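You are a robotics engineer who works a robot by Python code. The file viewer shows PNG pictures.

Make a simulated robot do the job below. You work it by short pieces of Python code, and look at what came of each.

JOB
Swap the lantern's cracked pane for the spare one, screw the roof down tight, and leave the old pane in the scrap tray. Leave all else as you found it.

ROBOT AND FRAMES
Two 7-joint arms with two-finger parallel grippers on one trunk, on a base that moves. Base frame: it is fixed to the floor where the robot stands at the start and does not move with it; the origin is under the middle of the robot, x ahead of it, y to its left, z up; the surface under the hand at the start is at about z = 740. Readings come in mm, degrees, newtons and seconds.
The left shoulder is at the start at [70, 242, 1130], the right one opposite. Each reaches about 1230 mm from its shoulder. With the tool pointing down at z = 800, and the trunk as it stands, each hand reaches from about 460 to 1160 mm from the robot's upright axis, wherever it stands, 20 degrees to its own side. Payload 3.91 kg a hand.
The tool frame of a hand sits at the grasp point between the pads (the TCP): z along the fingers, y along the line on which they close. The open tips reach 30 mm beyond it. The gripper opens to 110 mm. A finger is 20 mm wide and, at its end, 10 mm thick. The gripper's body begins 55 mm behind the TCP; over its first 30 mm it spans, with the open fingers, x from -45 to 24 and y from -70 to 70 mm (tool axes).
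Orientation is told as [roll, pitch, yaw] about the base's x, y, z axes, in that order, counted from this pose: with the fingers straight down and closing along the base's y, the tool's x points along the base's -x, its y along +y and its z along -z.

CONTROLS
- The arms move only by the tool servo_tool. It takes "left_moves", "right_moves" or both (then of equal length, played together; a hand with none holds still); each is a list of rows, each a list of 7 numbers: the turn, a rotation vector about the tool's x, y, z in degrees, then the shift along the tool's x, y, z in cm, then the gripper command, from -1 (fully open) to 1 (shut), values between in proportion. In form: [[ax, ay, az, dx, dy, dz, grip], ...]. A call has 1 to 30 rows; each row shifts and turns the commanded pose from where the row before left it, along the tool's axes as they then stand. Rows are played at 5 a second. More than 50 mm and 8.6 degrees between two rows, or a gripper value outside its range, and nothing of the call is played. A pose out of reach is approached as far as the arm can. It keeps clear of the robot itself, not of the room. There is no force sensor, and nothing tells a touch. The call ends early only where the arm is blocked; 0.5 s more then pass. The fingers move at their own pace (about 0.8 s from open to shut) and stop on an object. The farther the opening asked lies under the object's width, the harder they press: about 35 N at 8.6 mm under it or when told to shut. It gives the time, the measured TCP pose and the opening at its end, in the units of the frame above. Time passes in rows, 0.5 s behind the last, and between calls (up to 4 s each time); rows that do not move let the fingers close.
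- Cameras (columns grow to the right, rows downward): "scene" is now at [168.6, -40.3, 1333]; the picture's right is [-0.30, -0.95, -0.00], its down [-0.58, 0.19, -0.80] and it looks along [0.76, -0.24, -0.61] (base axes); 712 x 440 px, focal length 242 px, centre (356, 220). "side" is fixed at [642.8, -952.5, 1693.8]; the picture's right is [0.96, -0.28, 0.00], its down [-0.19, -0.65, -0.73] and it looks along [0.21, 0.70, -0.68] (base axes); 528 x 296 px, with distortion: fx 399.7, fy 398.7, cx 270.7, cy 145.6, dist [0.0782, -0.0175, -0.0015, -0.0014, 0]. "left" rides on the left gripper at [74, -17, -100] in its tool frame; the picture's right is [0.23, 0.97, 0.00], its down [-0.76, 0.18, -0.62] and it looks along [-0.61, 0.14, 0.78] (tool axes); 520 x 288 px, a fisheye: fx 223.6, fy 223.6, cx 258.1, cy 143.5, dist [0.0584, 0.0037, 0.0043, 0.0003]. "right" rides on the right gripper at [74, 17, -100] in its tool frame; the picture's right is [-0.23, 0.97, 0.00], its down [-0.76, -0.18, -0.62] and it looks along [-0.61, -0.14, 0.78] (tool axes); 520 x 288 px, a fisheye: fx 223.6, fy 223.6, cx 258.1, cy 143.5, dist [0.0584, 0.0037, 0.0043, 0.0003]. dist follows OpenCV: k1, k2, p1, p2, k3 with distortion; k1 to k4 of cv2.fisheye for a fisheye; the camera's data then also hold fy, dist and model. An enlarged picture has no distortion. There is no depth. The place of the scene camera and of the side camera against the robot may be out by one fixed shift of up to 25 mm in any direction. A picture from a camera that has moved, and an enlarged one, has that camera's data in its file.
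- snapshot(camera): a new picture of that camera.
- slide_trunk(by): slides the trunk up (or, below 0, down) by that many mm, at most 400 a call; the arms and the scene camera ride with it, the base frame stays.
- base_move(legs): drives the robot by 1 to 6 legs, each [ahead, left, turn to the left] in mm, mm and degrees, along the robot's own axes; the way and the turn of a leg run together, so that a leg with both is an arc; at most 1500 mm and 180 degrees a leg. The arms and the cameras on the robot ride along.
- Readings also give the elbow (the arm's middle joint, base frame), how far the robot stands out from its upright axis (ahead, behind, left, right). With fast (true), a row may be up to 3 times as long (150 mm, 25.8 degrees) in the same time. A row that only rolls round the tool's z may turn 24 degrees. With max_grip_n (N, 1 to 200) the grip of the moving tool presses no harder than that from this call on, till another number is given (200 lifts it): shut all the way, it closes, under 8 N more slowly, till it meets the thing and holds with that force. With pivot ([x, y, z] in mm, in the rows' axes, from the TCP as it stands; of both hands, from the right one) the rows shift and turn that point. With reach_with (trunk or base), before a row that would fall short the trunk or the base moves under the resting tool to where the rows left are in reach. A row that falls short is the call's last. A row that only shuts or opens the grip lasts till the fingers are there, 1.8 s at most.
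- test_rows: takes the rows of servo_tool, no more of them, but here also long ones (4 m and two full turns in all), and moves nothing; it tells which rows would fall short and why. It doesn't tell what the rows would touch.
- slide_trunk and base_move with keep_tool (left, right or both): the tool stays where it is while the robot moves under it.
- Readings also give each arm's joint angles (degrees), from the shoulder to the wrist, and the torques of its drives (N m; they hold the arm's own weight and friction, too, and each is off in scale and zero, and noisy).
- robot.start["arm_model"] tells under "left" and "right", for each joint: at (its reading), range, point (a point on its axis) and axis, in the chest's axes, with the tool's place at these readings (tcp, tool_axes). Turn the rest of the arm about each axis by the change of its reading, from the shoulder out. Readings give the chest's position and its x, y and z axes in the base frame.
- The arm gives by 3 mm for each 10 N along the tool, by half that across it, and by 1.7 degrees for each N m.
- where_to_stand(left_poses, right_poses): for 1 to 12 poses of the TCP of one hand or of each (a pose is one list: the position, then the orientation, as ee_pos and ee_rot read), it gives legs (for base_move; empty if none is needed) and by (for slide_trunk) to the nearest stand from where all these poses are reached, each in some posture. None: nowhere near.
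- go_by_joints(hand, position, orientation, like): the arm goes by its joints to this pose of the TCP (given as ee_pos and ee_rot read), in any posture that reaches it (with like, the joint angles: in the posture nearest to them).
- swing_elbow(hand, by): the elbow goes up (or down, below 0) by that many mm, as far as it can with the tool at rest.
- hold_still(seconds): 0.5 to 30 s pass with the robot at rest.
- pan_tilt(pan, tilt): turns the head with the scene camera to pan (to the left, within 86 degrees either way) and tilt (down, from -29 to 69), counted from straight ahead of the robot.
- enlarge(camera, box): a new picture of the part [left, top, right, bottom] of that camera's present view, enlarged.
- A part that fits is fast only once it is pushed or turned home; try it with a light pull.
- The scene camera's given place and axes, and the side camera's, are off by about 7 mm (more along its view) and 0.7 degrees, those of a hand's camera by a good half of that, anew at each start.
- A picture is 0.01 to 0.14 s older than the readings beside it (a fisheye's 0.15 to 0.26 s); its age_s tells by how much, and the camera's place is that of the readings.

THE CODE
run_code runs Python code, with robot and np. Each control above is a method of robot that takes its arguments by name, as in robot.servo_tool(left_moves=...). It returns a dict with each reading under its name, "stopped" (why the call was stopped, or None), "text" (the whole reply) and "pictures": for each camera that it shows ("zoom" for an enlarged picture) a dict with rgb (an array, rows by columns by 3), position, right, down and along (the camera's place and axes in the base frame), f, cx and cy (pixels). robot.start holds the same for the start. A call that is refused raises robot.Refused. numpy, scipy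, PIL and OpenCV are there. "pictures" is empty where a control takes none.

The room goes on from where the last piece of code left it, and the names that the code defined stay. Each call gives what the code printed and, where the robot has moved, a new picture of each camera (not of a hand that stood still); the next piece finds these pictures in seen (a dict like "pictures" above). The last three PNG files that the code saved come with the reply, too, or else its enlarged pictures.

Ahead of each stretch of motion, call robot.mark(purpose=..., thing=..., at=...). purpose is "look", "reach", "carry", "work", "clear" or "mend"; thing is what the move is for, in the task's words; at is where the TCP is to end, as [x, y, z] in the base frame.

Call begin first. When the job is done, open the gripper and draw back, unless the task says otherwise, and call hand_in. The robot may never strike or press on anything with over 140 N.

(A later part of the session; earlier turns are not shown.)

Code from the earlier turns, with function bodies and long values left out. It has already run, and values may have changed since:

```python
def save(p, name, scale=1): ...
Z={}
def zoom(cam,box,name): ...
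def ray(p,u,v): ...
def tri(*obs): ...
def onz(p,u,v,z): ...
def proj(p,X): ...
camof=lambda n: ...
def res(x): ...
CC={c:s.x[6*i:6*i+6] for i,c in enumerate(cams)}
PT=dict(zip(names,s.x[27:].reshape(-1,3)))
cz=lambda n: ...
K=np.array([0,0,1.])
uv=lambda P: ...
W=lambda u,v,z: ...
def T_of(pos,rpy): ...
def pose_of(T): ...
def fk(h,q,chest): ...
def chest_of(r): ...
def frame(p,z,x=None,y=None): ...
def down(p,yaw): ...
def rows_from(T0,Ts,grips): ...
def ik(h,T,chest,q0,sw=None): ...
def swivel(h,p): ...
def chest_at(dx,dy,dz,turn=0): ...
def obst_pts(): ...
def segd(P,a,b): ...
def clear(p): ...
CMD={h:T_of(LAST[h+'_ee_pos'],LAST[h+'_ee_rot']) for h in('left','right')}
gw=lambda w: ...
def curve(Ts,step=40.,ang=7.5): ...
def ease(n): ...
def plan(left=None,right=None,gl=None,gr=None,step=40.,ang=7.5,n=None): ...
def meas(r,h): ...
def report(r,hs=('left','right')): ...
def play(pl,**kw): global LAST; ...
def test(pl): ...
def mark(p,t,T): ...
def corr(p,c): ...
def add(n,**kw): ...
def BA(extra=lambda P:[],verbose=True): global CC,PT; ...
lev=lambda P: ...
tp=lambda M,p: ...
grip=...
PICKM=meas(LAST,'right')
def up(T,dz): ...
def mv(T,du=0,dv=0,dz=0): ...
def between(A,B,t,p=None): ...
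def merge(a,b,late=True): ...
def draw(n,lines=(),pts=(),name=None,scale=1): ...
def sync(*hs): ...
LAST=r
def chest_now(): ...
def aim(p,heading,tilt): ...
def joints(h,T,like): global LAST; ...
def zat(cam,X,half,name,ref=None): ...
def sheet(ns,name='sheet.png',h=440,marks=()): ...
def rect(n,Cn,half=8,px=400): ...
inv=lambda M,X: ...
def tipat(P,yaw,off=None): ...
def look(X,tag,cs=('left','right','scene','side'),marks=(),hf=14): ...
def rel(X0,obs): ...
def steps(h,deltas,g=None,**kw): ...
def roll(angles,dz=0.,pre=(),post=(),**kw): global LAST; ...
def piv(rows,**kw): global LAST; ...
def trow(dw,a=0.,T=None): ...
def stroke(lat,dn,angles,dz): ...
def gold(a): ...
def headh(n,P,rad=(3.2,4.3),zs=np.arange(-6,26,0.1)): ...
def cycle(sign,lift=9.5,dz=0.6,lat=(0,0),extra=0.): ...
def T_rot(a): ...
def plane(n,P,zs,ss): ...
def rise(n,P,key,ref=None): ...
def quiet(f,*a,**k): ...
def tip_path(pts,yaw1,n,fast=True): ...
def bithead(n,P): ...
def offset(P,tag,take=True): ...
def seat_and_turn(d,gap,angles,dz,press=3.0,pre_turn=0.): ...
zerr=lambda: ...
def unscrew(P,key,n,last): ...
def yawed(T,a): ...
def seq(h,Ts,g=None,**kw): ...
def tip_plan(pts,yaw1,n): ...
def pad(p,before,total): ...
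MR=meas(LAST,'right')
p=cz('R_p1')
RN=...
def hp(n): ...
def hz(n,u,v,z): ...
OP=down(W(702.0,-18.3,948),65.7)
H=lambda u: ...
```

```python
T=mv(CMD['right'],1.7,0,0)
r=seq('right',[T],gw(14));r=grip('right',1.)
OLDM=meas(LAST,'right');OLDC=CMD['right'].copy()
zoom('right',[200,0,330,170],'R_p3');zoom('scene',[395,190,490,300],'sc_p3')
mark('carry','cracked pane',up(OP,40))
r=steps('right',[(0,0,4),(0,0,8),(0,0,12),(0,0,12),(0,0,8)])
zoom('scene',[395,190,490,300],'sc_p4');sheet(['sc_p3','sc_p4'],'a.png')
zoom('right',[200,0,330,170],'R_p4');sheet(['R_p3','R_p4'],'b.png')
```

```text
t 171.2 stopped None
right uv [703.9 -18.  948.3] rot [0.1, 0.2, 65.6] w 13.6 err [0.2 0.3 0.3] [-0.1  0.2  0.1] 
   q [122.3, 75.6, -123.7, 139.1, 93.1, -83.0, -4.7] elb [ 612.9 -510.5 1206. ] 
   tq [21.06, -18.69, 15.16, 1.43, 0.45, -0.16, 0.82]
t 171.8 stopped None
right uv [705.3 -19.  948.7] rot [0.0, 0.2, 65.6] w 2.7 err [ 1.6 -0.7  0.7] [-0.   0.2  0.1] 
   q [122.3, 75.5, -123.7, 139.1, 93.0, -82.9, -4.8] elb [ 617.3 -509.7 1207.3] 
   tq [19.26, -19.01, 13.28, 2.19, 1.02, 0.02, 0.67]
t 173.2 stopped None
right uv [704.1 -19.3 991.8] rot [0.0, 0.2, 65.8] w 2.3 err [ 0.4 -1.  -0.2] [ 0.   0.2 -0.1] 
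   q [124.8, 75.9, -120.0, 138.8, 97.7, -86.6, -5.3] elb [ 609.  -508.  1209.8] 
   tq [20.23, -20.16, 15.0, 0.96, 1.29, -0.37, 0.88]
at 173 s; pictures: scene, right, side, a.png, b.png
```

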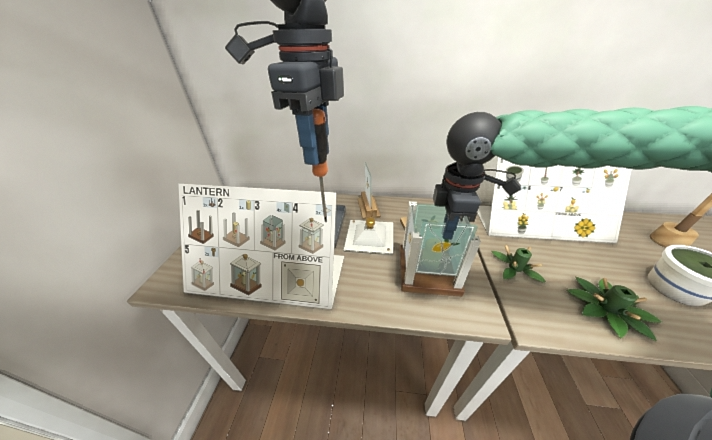

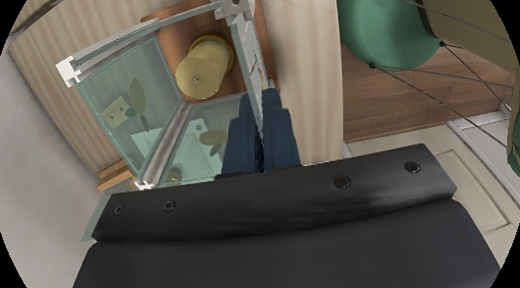

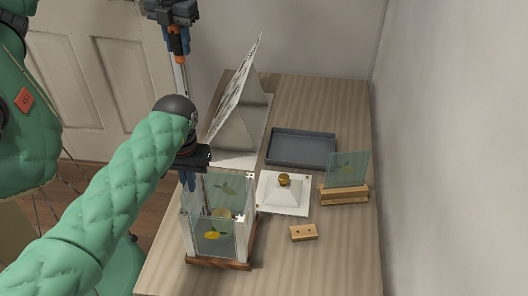

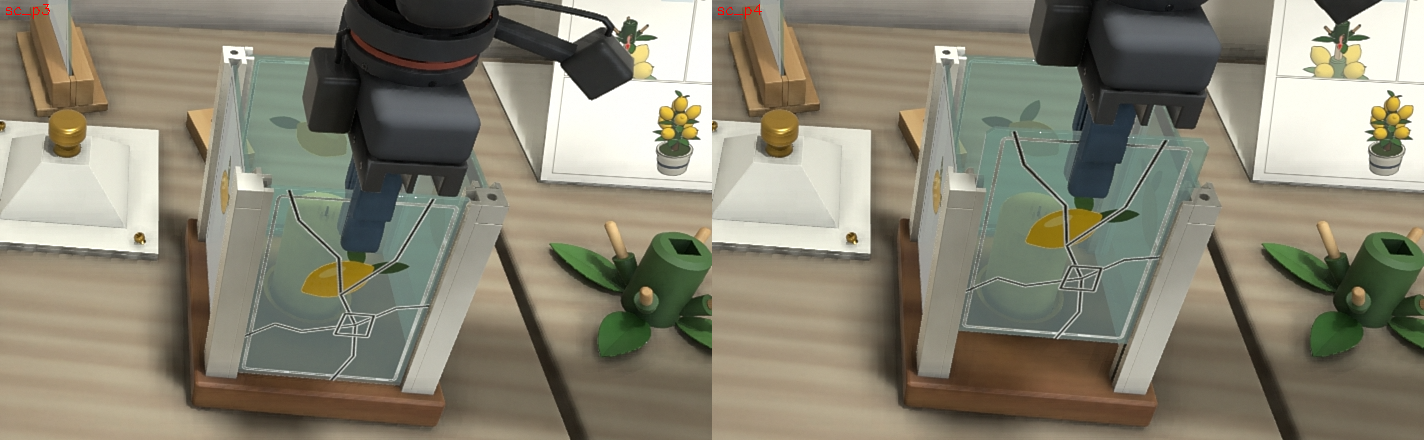

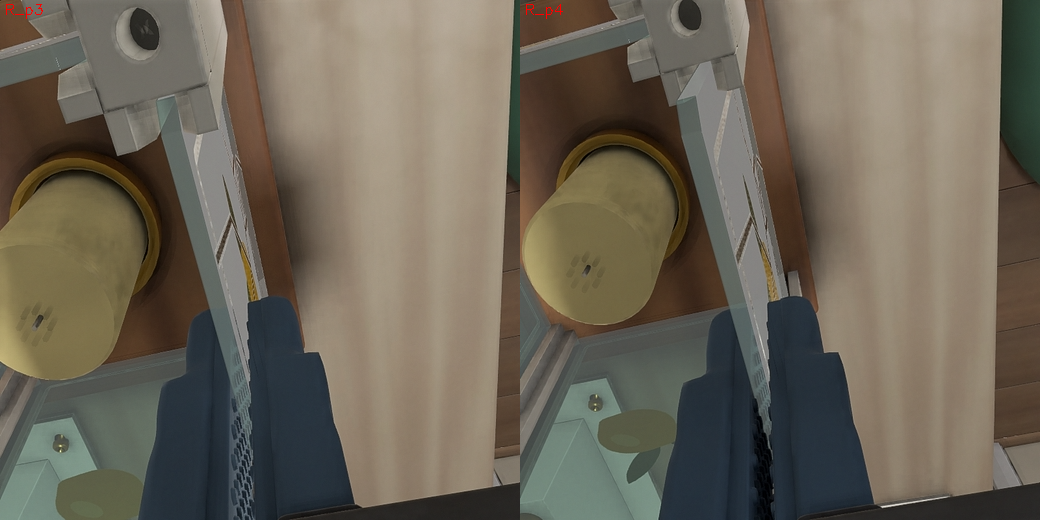

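```python
mark('carry','cracked pane',up(OP,182))
r=steps('right',[(0,0,10),(0,0,18),(0,0,22),(0,0,22),(0,0,22),(0,0,20),(0,0,15),(0,0,9)])
OLDUPM=meas(LAST,'right');OLDUPC=CMD['right'].copy()
zoom('scene',[405,195,495,260],'sc_p5');save(Z['sc_p5'],'a.png',1.5)
zoom('right',[210,0,300,100],'R_p5');save(Z['R_p5'],'b.png',2)
zoom('side',[160,150,240,230],'sd_p5');save(Z['sd_p5'],'c.png',2)
```

```text
t 175.3 stopped None
right uv [ 704.1  -18.5 1131.8] rot [0.2, 0.1, 65.7] w 2.3 err [ 0.4 -0.2  1.8] [-0.2  0.1  0. ] 
   q [134.2, 73.8, -111.8, 134.3, 112.7, -96.9, -6.4] elb [ 605.2 -502.2 1252.4] 
   tq [19.78, -23.22, 14.69, -4.16, 0.4, -0.22, 0.72]
at 175 s; pictures: scene, right, side, a.png, b.png, c.png
```

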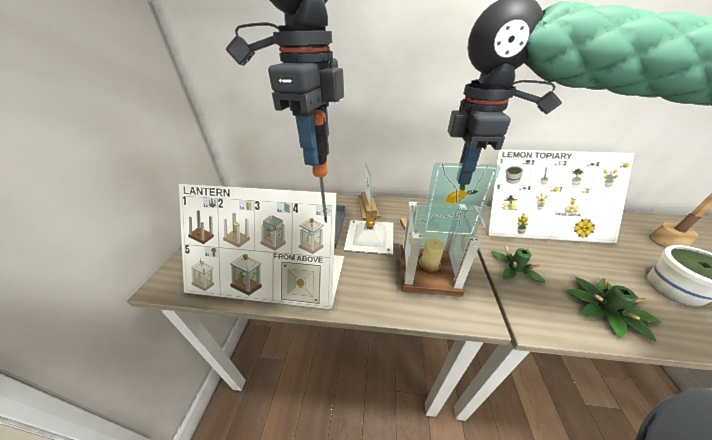

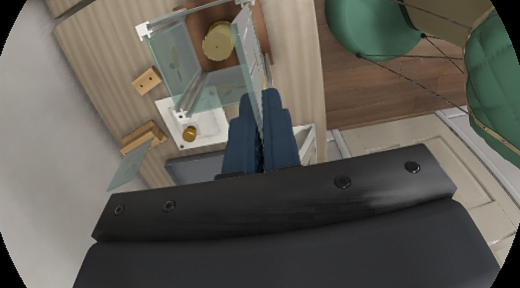

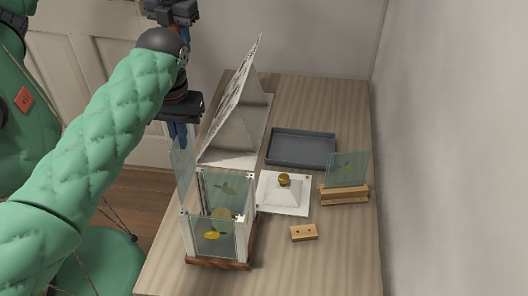

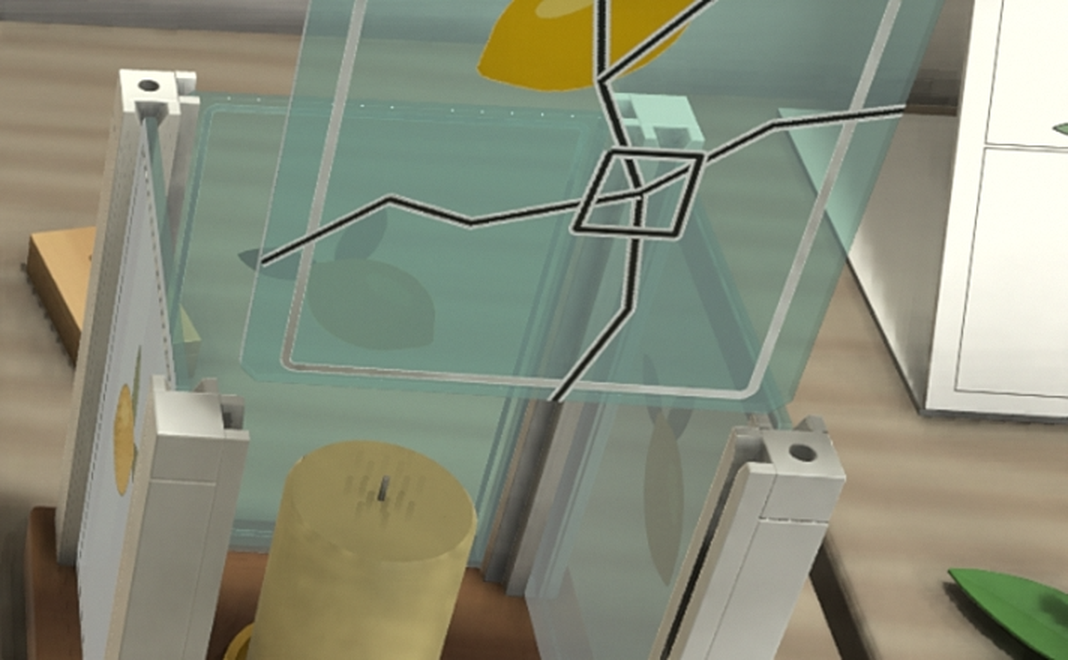

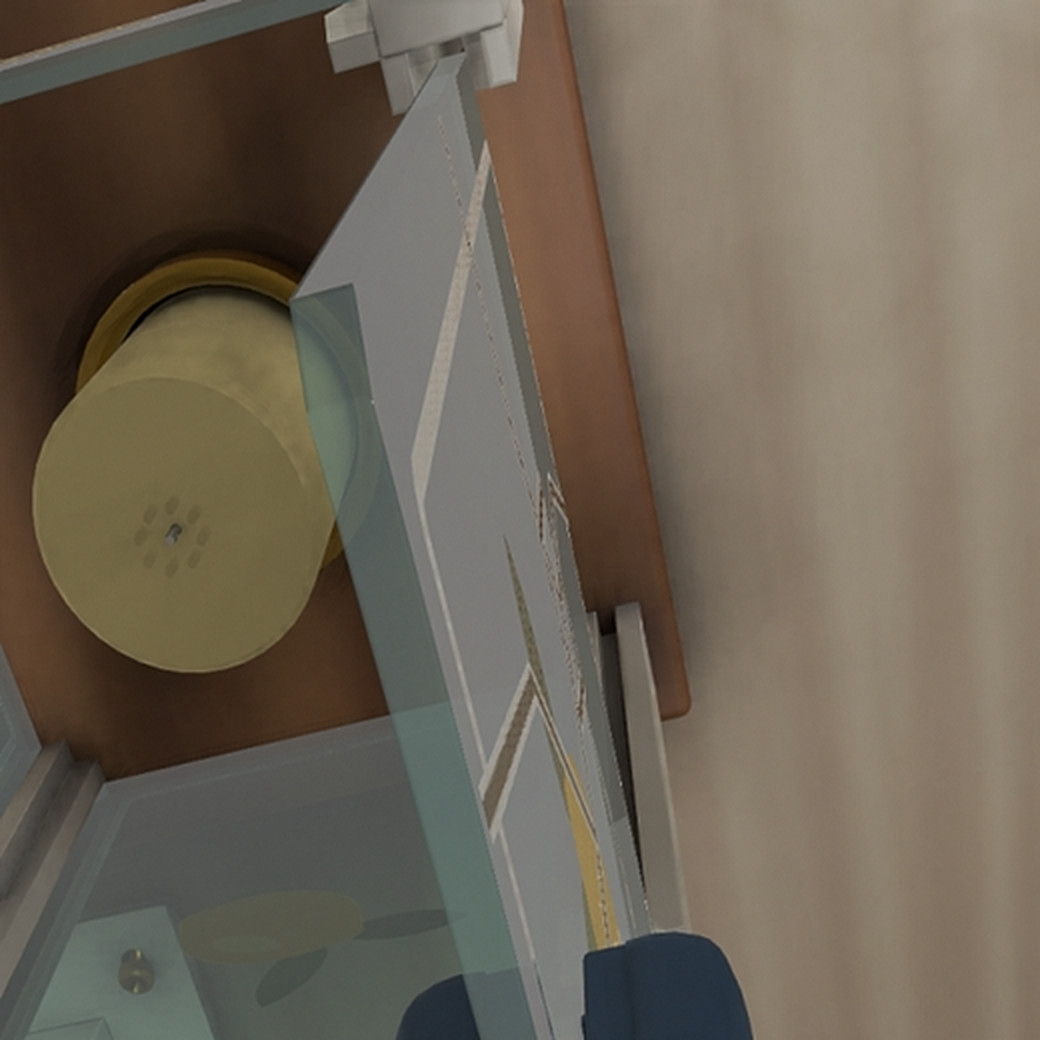

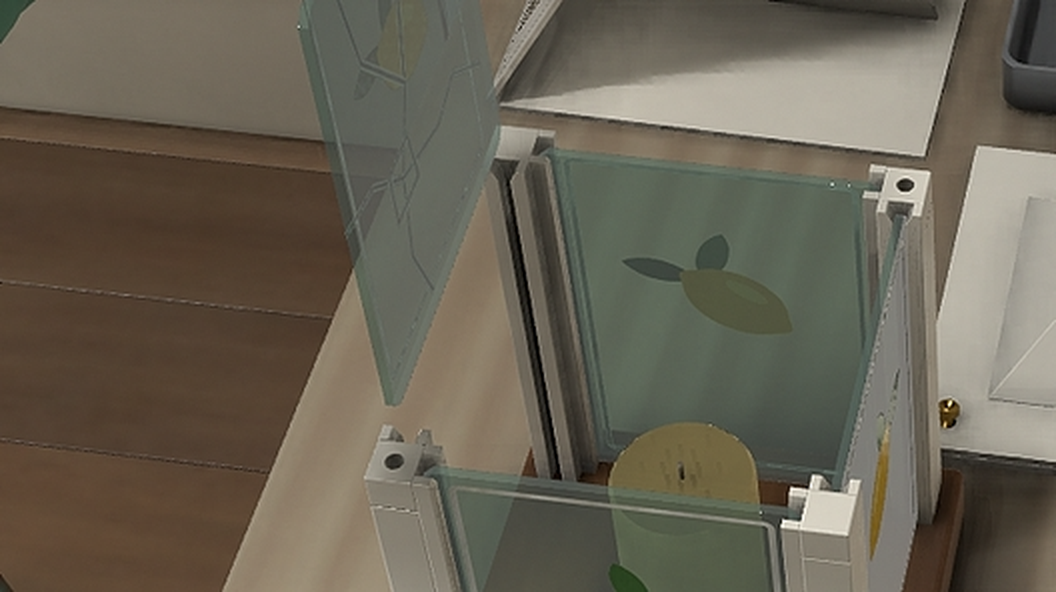

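```python
def onplane(p,u,v,P0,nrm):
    o,d=ray(p,u,v);return o+d*((P0-o)@nrm)/(d@nrm)
MR=meas(LAST,'right');zoom('scene',[410,150,510,250],'sc_p6');save(Z['sc_p6'],'a.png',1.5)
f=lambda n,u,v,s:inv(MR,onplane(cz(n),(u+.5)/s-.5,(v+.5)/s-.5,MR[:3,3],MR[:3,1]))
for q in((241,366),(253,380),(775,413),(793,401),(305,0),(945,0),(556,401)): print(q,f('sc_p5',*q,1.5))
zoom('side',[255,115,350,180],'sd_tr2');save(Z['sd_tr2'],'b.png',2)
p=cz('R_tray')
for q in((73,188),(424,85),(326,466),(84,400),(200,497)): print('rim',uv(onz(p,*q,786)))
for q in((302,445),(375,100)): print('floor',uv(onz(p,*q,763)))
for k in('tray1','tray2','tray3','tray4'): print(uv(PT[k]))
```

```text
(241, 366) [-60.   -0.  158.4]
(253, 380) [-56.9  -0.  162.2]
(775, 413) [ 54.7  -0.  162.4]
(793, 401) [ 57.5  -0.  158.7]
(305, 0) [-61.2  -0.   63.2]
(945, 0) [57.6 -0.  56.6]
(556, 401) [  8.6  -0.  162.9]
rim [840.9 279.2 786. ]
rim [844.8 432.4 786. ]
rim [1056.7  427.4  786. ]
rim [960.1 277.4 786. ]
rim [1059.1  349.   786. ]
floor [1054.  425.  763.]
floor [850.9 428.3 763. ]
[838.4 278.9 785. ]
[841.4 432.2 785.7]
[1054.7  428.3  787.5]
[1051.6  275.   787.7]
at 175 s; pictures: a.png, b.png
```

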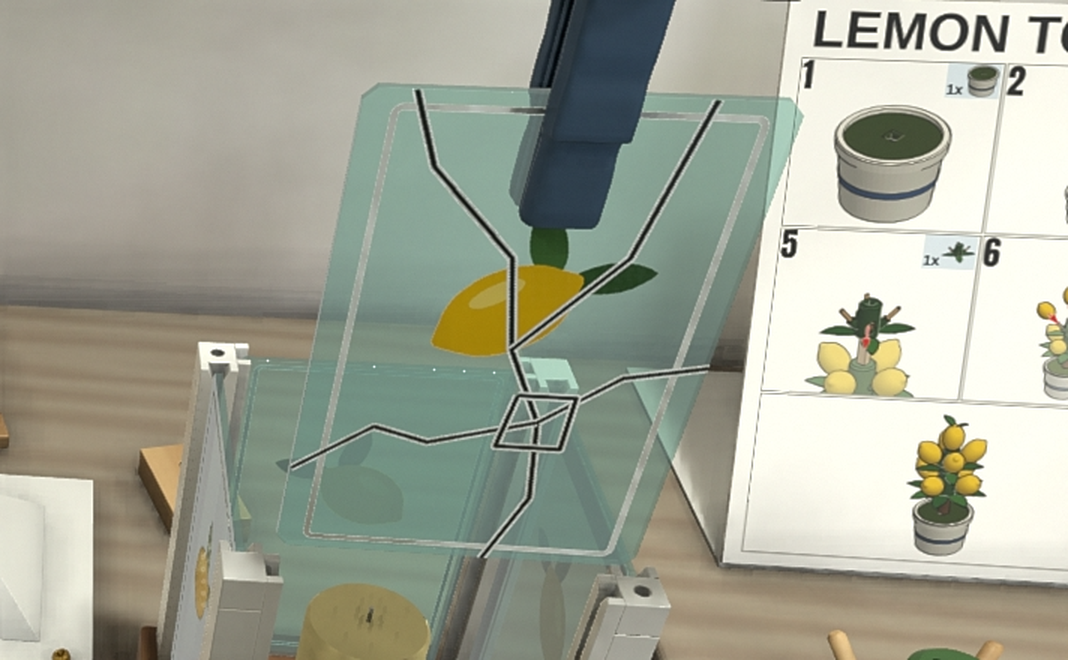

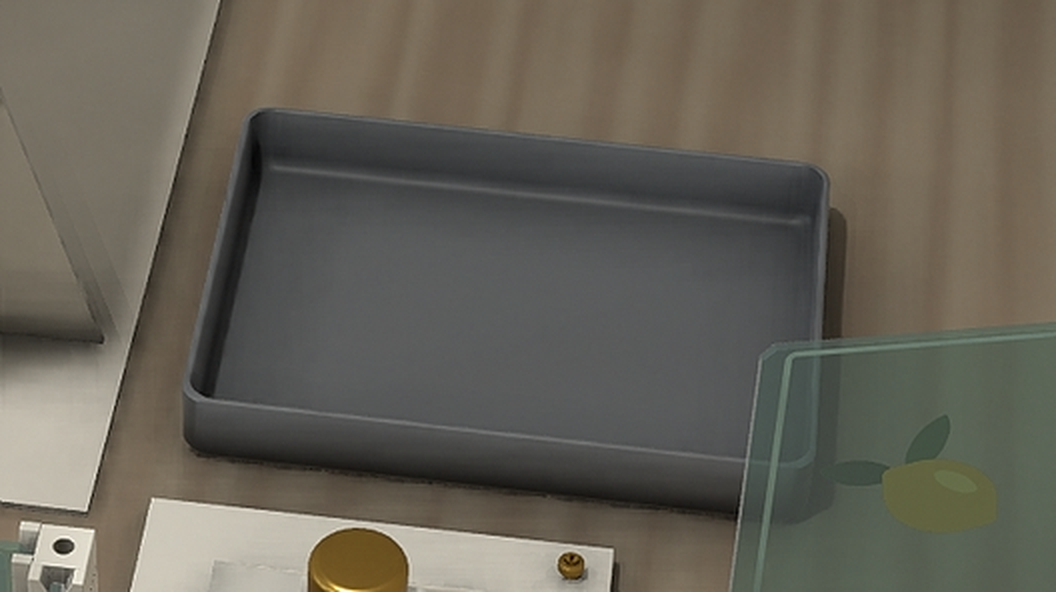

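```python
ta=np.radians(-1.2);Ut=W(np.cos(ta),np.sin(ta),0);Vt=np.cross(K,Ut)
def lean(p,b):
    b=np.radians(b);return frame(p,-Ut*np.sin(b)-K*np.cos(b),x=-Vt)
BOT=W(849,355,764.5)
def held(bot,b):
    T=lean([0,0,0],b);T[:3,3]=bot-T[:3,:3]@np.array([-1.5,0,162.5]);return T
T1=held(BOT+Ut*8+K*35,40)
pl=plan(right=[lean(W(800,40,1140),0),lean(W(880,150,1125),5),lean(W(935,290,1050),20),T1],step=42);t=test(pl);print(t)
for T in pl['right'][1][::2]: print(uv(T[:3,3]),uv(tp(T,(0,0,162.5))))
if 'every row' in t:
    mark('carry','cracked pane',T1);r=play(pl)
    zoom('side',[250,80,390,200],'sd_tr3');save(Z['sd_tr3'],'a.png',2)
```

```text
every row is in reach
[ 715.8  -12.7 1132.1] [715.8 -12.7 969.6]
[ 775.4   22.6 1139.2] [775.4  22.6 976.7]
[ 833.6   74.1 1137.6] [828.6  74.2 975.2]
[ 876.3  143.4 1126.4] [863.  143.7 964.4]
[ 908.   214.1 1102. ] [875.8 214.8 942.7]
[ 931.1  280.2 1059.5] [879.4 281.3 905.5]
[ 948.9  323.  1002.1] [870.1 324.6 859.9]
[960.  348.2 936. ] [859.  350.3 808.7]
t 178.9 stopped None
right uv [959.3 349.2 924.4] rot [40.2, -0.1, 64.8] w 2.3 err [-2.1 -2.   0.4] [-0.2 -0.1 -0.1] 
   q [96.4, 24.7, -109.1, 64.9, 137.4, -96.6, -28.9] elb [ 807.9  -67.3 1180. ] 
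   tq [57.67, -4.18, 16.12, -1.04, 1.07, -0.55, 0.67]
at 179 s; pictures: scene, right, side, a.png
```

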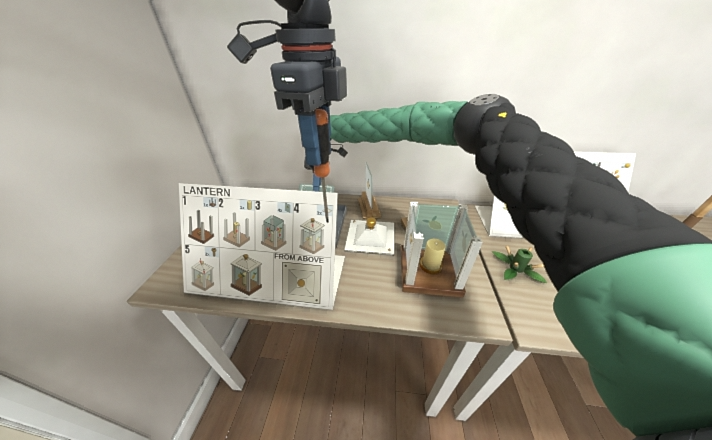

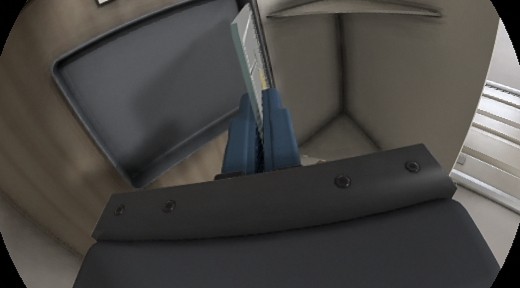

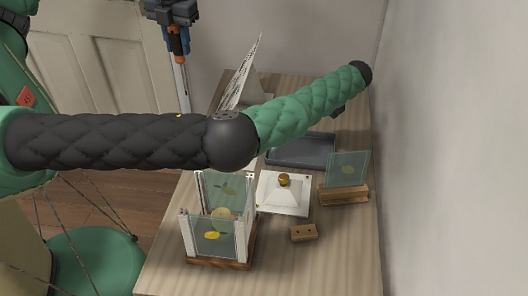

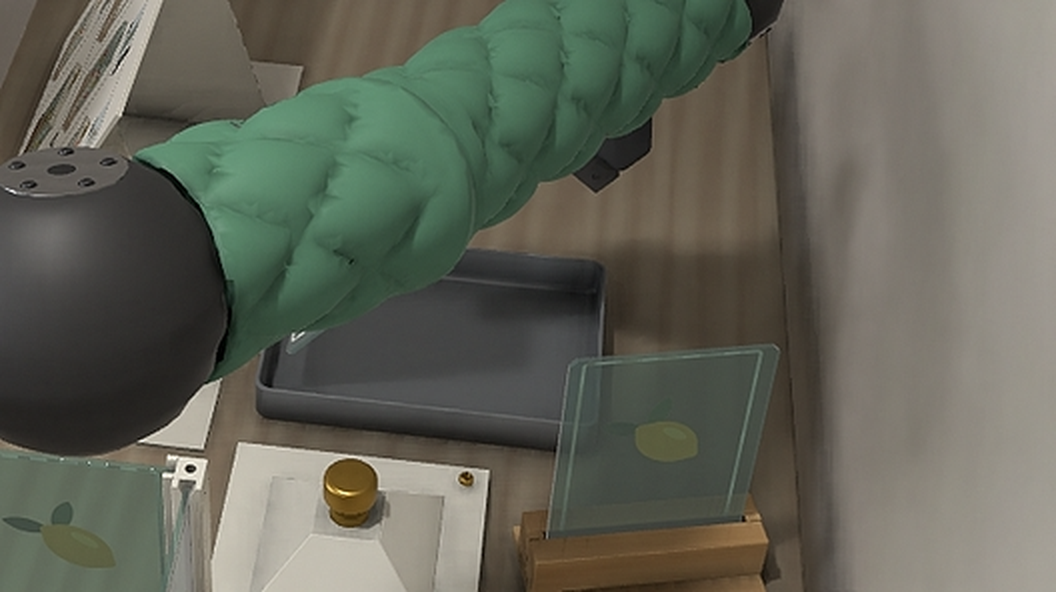

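```python
zoom('right',[110,0,300,190],'R_tr1');MR=meas(LAST,'right')
rim=[W(840,279,786),W(843,432,786),W(1056,428,786),W(1053,275,786)];flo=[r_-K*23 for r_ in rim]
pb=[tp(MR,(57.5,0,162.5)),tp(MR,(-60.5,0,162.5))]
draw('R_tr1',[(rim[i],rim[(i+1)%4]) for i in range(4)]+[(flo[i],flo[(i+1)%4],(255,255,0)) for i in range(4)]+[(pb[0],pb[1],(255,0,0))],[],'a.png',2)
print(uv(pb[0]),uv(pb[1]))
```

```text
[853.3 294.1 800.2] [855.7 412.1 800.4]
at 179 s; pictures: a.png
```

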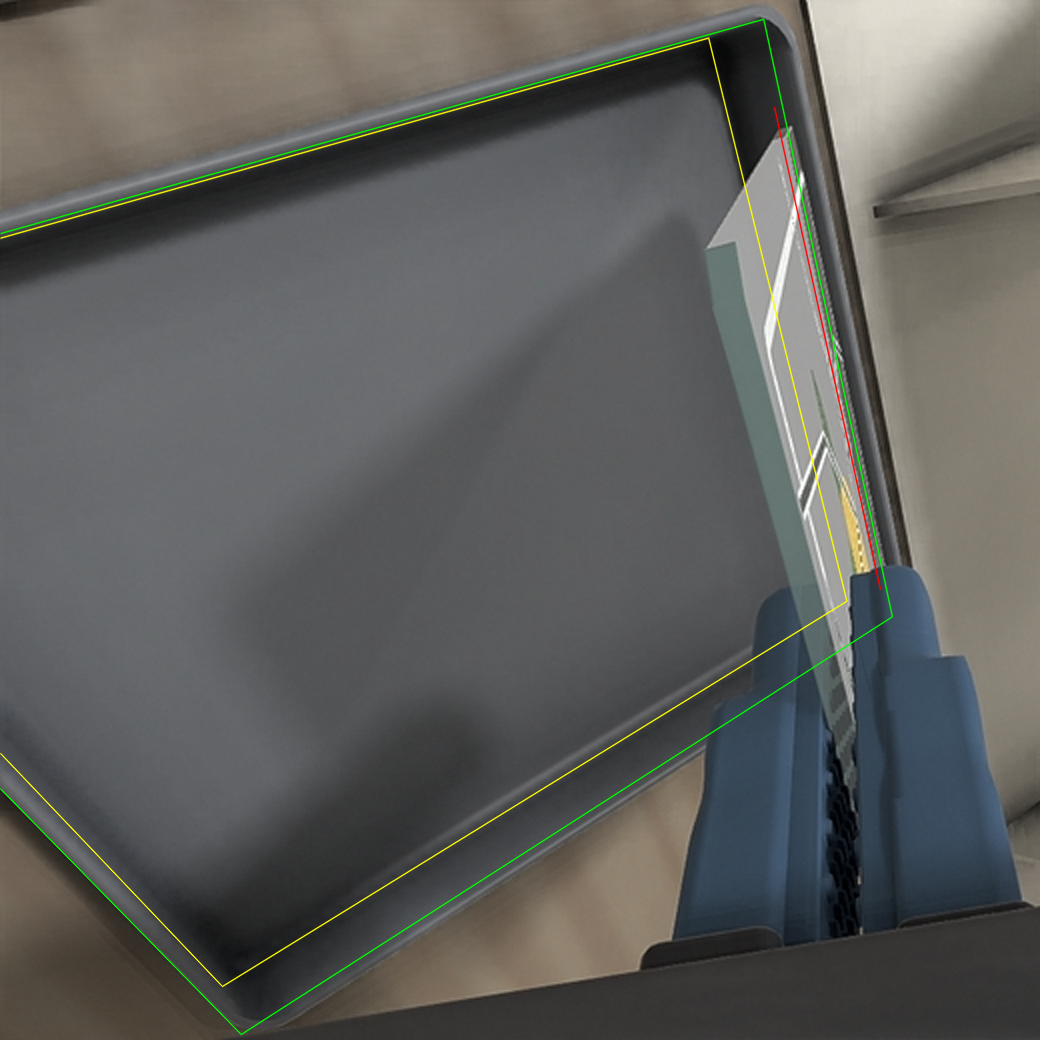

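```python
BOT=W(850.5,356,764.0)
T2=held(BOT,42)
mark('carry','cracked pane',T2)
r=play(plan(right=[held(BOT+Ut*1+K*12,41.5),T2],step=16))
def ladder(th,b,s,w):
    t=np.radians(th);Cc=BOT+167.5*(Ut*np.sin(t)+K*np.cos(t));T=lean([0,0,0],b);T[:3,3]=Cc-T[:3,:3]@np.array([-1.5,-w/2+1.5,s]);return T
Ts=[T2,T2,T2];gs=[gw(16),gw(34),gw(50)]
th0=42+np.degrees(np.arcsin(23.5/167.5));s0=162.5-167.5*np.cos(np.radians(th0-42))
for t in ease(9):
    Ts.append(ladder(th0+(78-th0)*t,42-13*t,s0+(10-s0)*t,50));gs.append(gw(50))
for T in Ts[2:]: print(uv(T[:3,3]),uv(tp(T,(0,-35,30))),uv(tp(T,(0,0,-190))))
t=robot.test_rows(right_moves=rows_from(CMD['right'],Ts,gs))['text'];print(t)
if 'every row' in t and not r['stopped']:
    mark('carry','cracked pane',Ts[-1]);r=seq('right',Ts,gs)
    zoom('side',[250,90,370,190],'sd_tr4');save(Z['sd_tr4'],'a.png',2)
```

```text
t 180.1 stopped None
right uv [959.1 353.5 885.2] rot [42.0, 0.0, 64.7] w 2.3 err [-0.   1.3  0.4] [ 0.  -0.1  0.1] 
   q [94.0, 23.8, -109.9, 63.2, 137.9, -96.1, -30.5] elb [ 808.6  -63.  1155.8] 
   tq [58.68, -4.53, 16.79, -2.97, 0.85, -0.57, 0.74]
[959.2 352.2 884.8] [965.1 352.1 839. ] [1086.3  349.6 1026. ]
[961.8 352.2 882.1] [968.2 352.  836.5] [1087.4  349.5 1024.6]
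[967.5 352.  876. ] [974.9 351.9 830.5] [1089.7  349.5 1021.4]
[974.7 351.9 867.2] [983.6 351.7 822. ] [1092.2  349.4 1016.5]
[981.1 351.8 858. ] [991.5 351.5 813.1] [1093.7  349.4 1011.1]
[986.8 351.6 848.5] [998.6 351.4 804. ] [1094.4  349.4 1005.1]
[991.6 351.5 838.7] [1004.9  351.3  794.6] [1094.1  349.4  998.7]
[995.6 351.5 828.7] [1010.3  351.2  785.1] [1092.8  349.4  992. ]
[997.8 351.4 821.8] [1013.5  351.1  778.5] [1091.4  349.5  987.2]
[998.6 351.4 819. ] [1014.6  351.1  775.8] [1090.7  349.5  985.1]
every row is in reach
t 183.8 stopped None
right uv [998.4 352.  818.2] rot [29.3, -0.1, 65.0] w 50.7 err [-0.1  0.6 -0.8] [-0.3  0.  -0.2] 
   q [92.8, 22.2, -113.6, 60.6, 128.7, -86.9, -34.1] elb [ 807.9  -46.  1143.9] 
   tq [58.84, -4.06, 15.5, -1.78, 0.84, -0.46, 0.68]
at 184 s; pictures: scene, right, side, a.png
```

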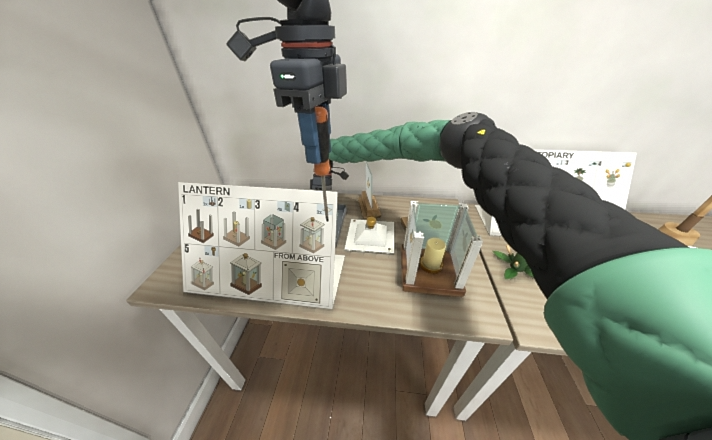

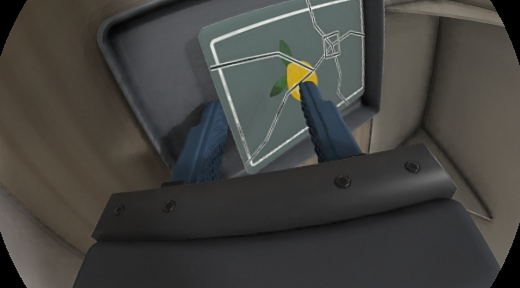

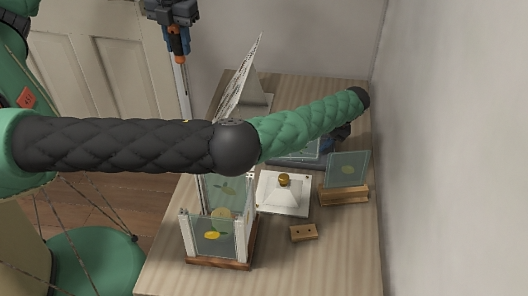

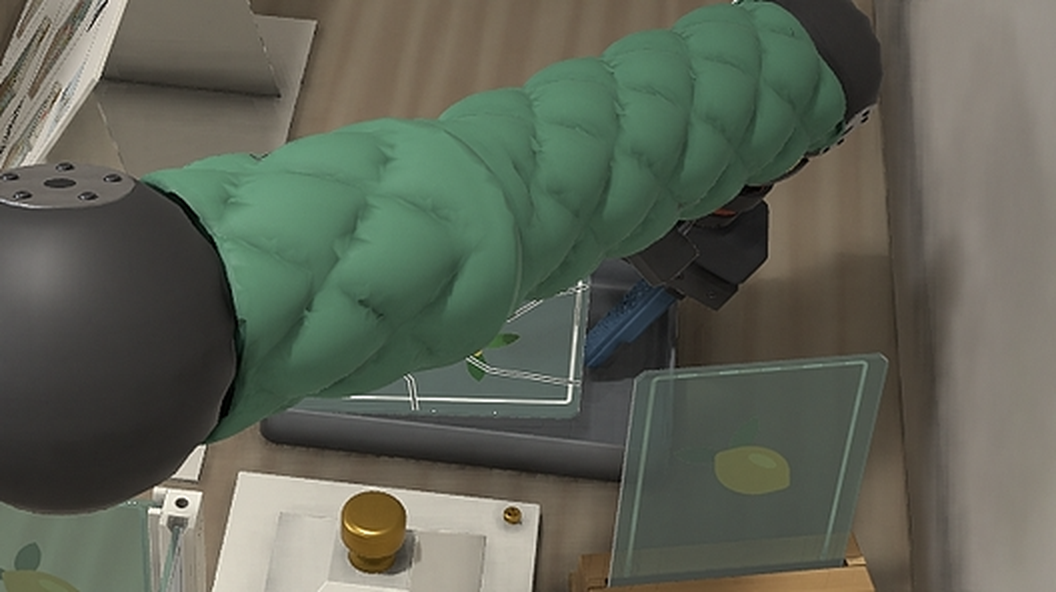

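```python
mark('clear','cracked pane',mv(CMD['right'],17,0,-8))
r=steps('right',[(2,0,-4),(3,0,-3.5),(4,0,-0.5),(5,0,0),(4,0,0)])
zoom('side',[250,90,370,190],'sd_tr5');save(Z['sd_tr5'],'a.png',2)
```

```text
t 185.2 stopped None
right uv [1016.3  352.1  809.9] rot [29.3, -0.1, 65.0] w 50.2 err [-0.2  0.7 -1.1] [-0.3  0.  -0.2] 
   q [91.5, 20.8, -113.0, 56.2, 128.2, -88.4, -36.4] elb [ 805.6  -32.2 1132.2] 
   tq [60.2, -3.44, 14.16, -1.95, 0.74, -0.43, 0.79]
at 185 s; pictures: scene, right, side, a.png
```

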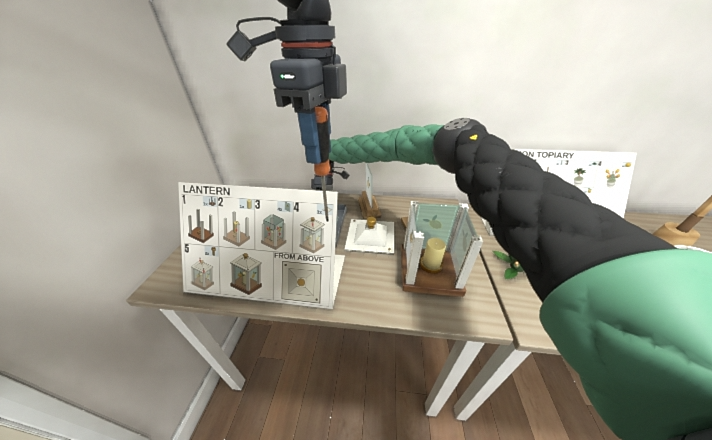

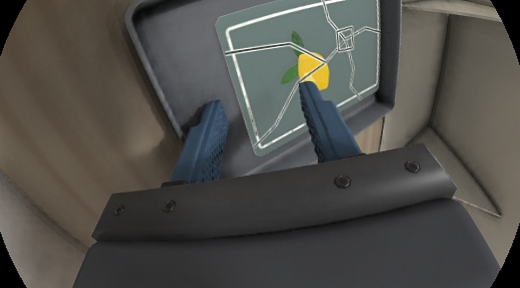

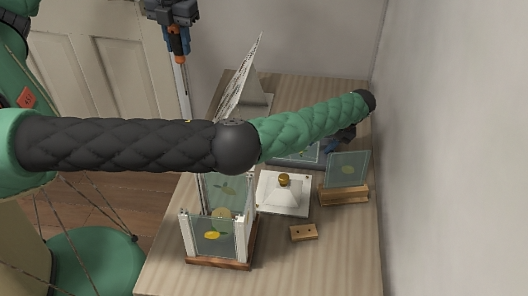

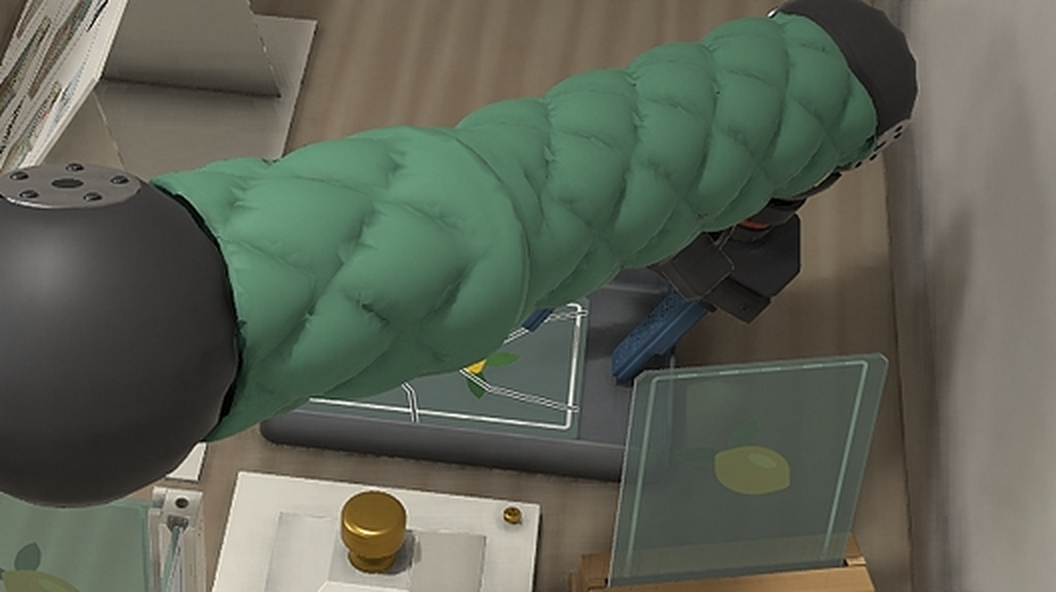

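```python
SP=down(W(1081.6,189.5,934),-9.4);A0=CMD['right'].copy()
pl=plan(right=[between(A0,SP,.06,W(1018,352,860)),between(A0,SP,.45,W(1040,325,975)),between(A0,SP,.9,W(1074,215,1005)),up(SP,62)],gr=gw(40));t=test(pl);print(t)
print(max(uv(tp(T,(0,0,-190)))[0] for T in pl['right'][1]))
if 'every row' in t:
    mark('reach','spare pane',up(SP,62));r=play(pl)
    zoom('right',[190,0,340,170],'R_s1');save(Z['R_s1'],'a.png',2)
    zoom('side',[305,115,395,215],'sd_s1');save(Z['sd_s1'],'b.png',2)
    zoom('scene',[340,130,400,225],'sc_s1');save(Z['sc_s1'],'c.png',1)
```

```text
every row is in reach
1107.8882216628929
t 188.6 stopped None
right uv [1080.3  190.7  996.9] rot [0.1, 0.0, -9.4] w 40.4 err [-1.3  1.2  0.9] [-0.1  0.  -0. ] 
   q [113.9, 37.4, -123.2, 78.8, 112.1, -76.4, 42.5] elb [ 775.9 -202.5 1293.8] 
   tq [51.02, -11.15, 17.64, -4.64, 0.52, -0.17, 0.69]
at 189 s; pictures: scene, right, side, a.png, b.png, c.png
```

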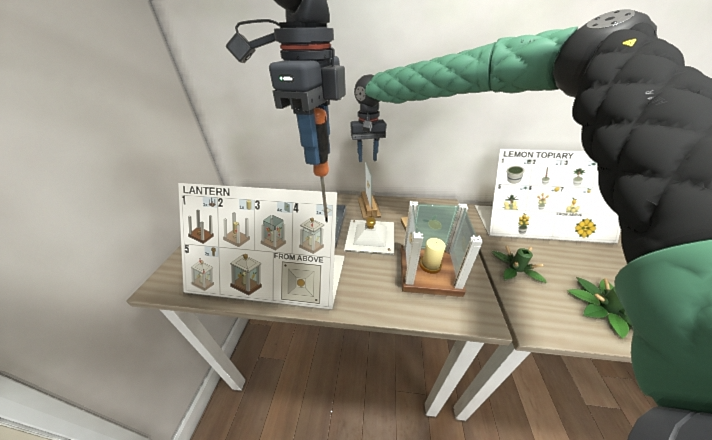

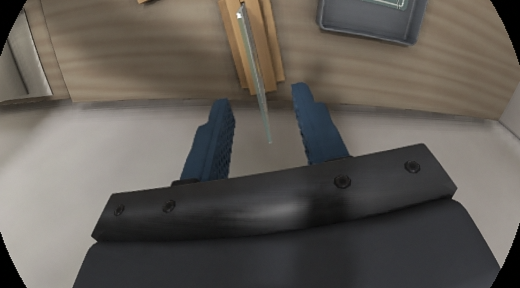

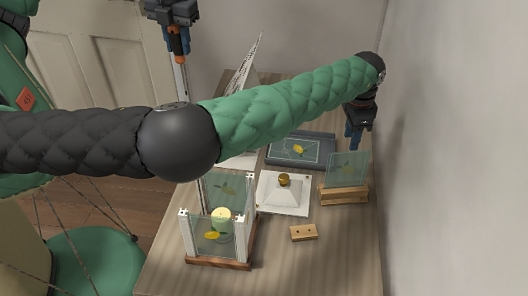

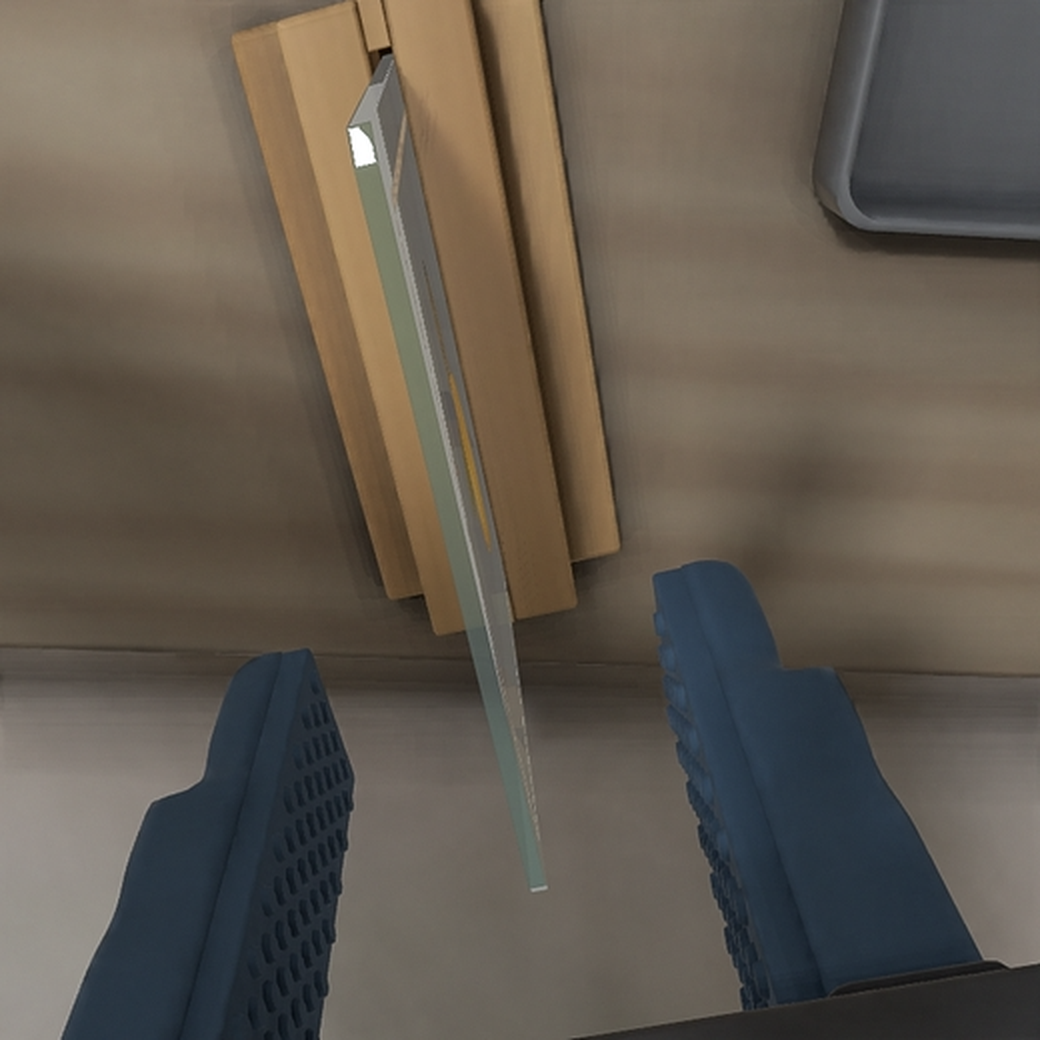

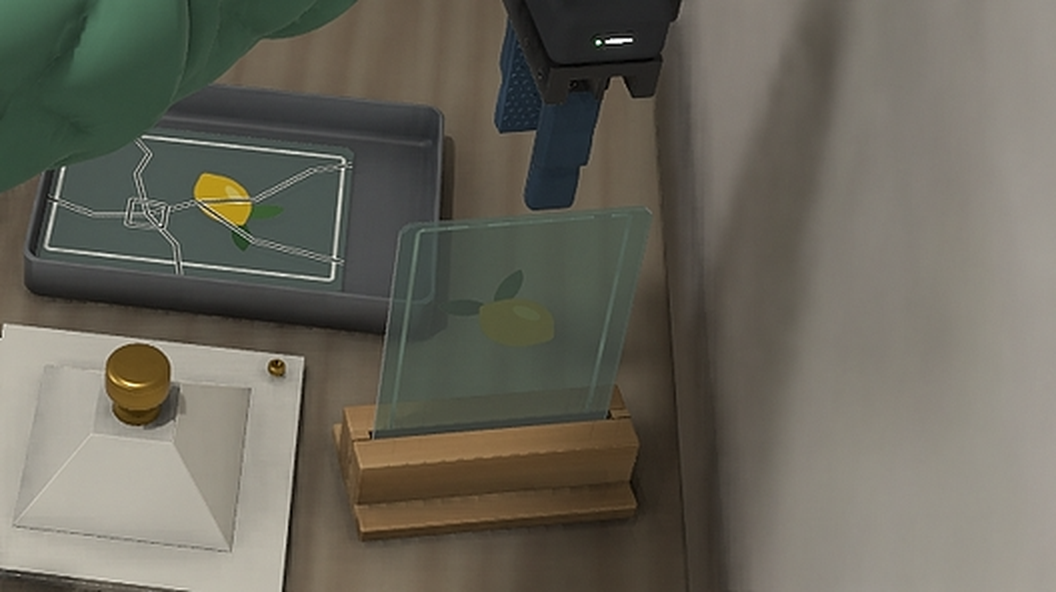

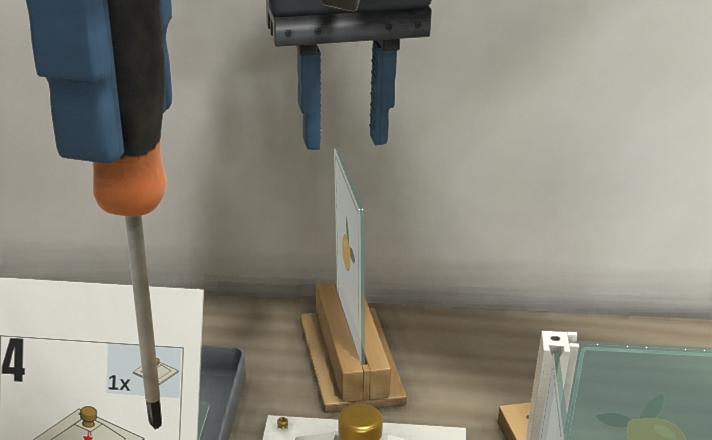

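```python
for z_ in(54,57,60,63,66):
    a,b=hz('R_s1',H(366),H(165),z_),hz('R_s1',H(539),H(887),z_);print(z_,a,b,np.linalg.norm(a-b).round(1),hz('R_s1',H(360),H(123),z_+3.5))
print(hz('R_s1',H(386),H(55),60+140),[hz('R_s1',H(u_),H(v_),30) for u_,v_ in((308,650),(653,574))])
MR=meas(LAST,'right')
for q in((412,225),(645,207)): print(inv(MR,onplane(cz('sd_s1'),H(q[0]),H(q[1]),MR[:3,3],MR[:3,1])))
```

```text
54 [52.9 -2.6 54. ] [-52.   -3.2  54. ] 104.9 [56.6 -2.5 57.5]
57 [52.6 -2.9 57. ] [-54.4  -3.6  57. ] 107.0 [56.4 -2.8 60.5]
60 [52.3 -3.2 60. ] [-56.7  -3.9  60. ] 109.0 [56.1 -3.1 63.5]
63 [52.  -3.5 63. ] [-59.1  -4.2  63. ] 111.1 [55.9 -3.4 66.5]
66 [51.7 -3.8 66. ] [-61.4  -4.5  66. ] 113.1 [55.7 -3.7 69.5]
[ 56.1  -7.9 200. ] [array([  8.7, -20.9,  30. ]), array([ 9. , 20.9, 30. ])]
[51.8 -0.  62. ]
[-57.1  -0.   62.6]
at 189 s; pictures: none, as the robot has not moved
```

```python
T=CMD['right'].copy();T[:3,3]=tp(T,(-2.0,-4.3,68.5));T=yawed(T,-0.3);SPG=T
mark('reach','spare pane',SPG)
r=play(plan(right=[up(SPG,36),SPG],step=25,gr=gw(20)))
zoom('right',[200,0,330,170],'R_s2');save(Z['R_s2'],'a.png',2)
```

```text
t 190.0 stopped None
right uv [1082.8  185.6  928.8] rot [0.0, 0.1, -9.8] w 20.5 err [-1.8 -0.3  1.3] [-0.   0.1  0.1] 
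   q [109.4, 37.6, -123.8, 78.8, 109.8, -72.3, 43.4] elb [ 785.1 -200.  1265.3] 
   tq [51.22, -10.17, 17.97, -5.21, 0.45, -0.17, 0.64]
at 190 s; pictures: scene, right, side, a.png
```

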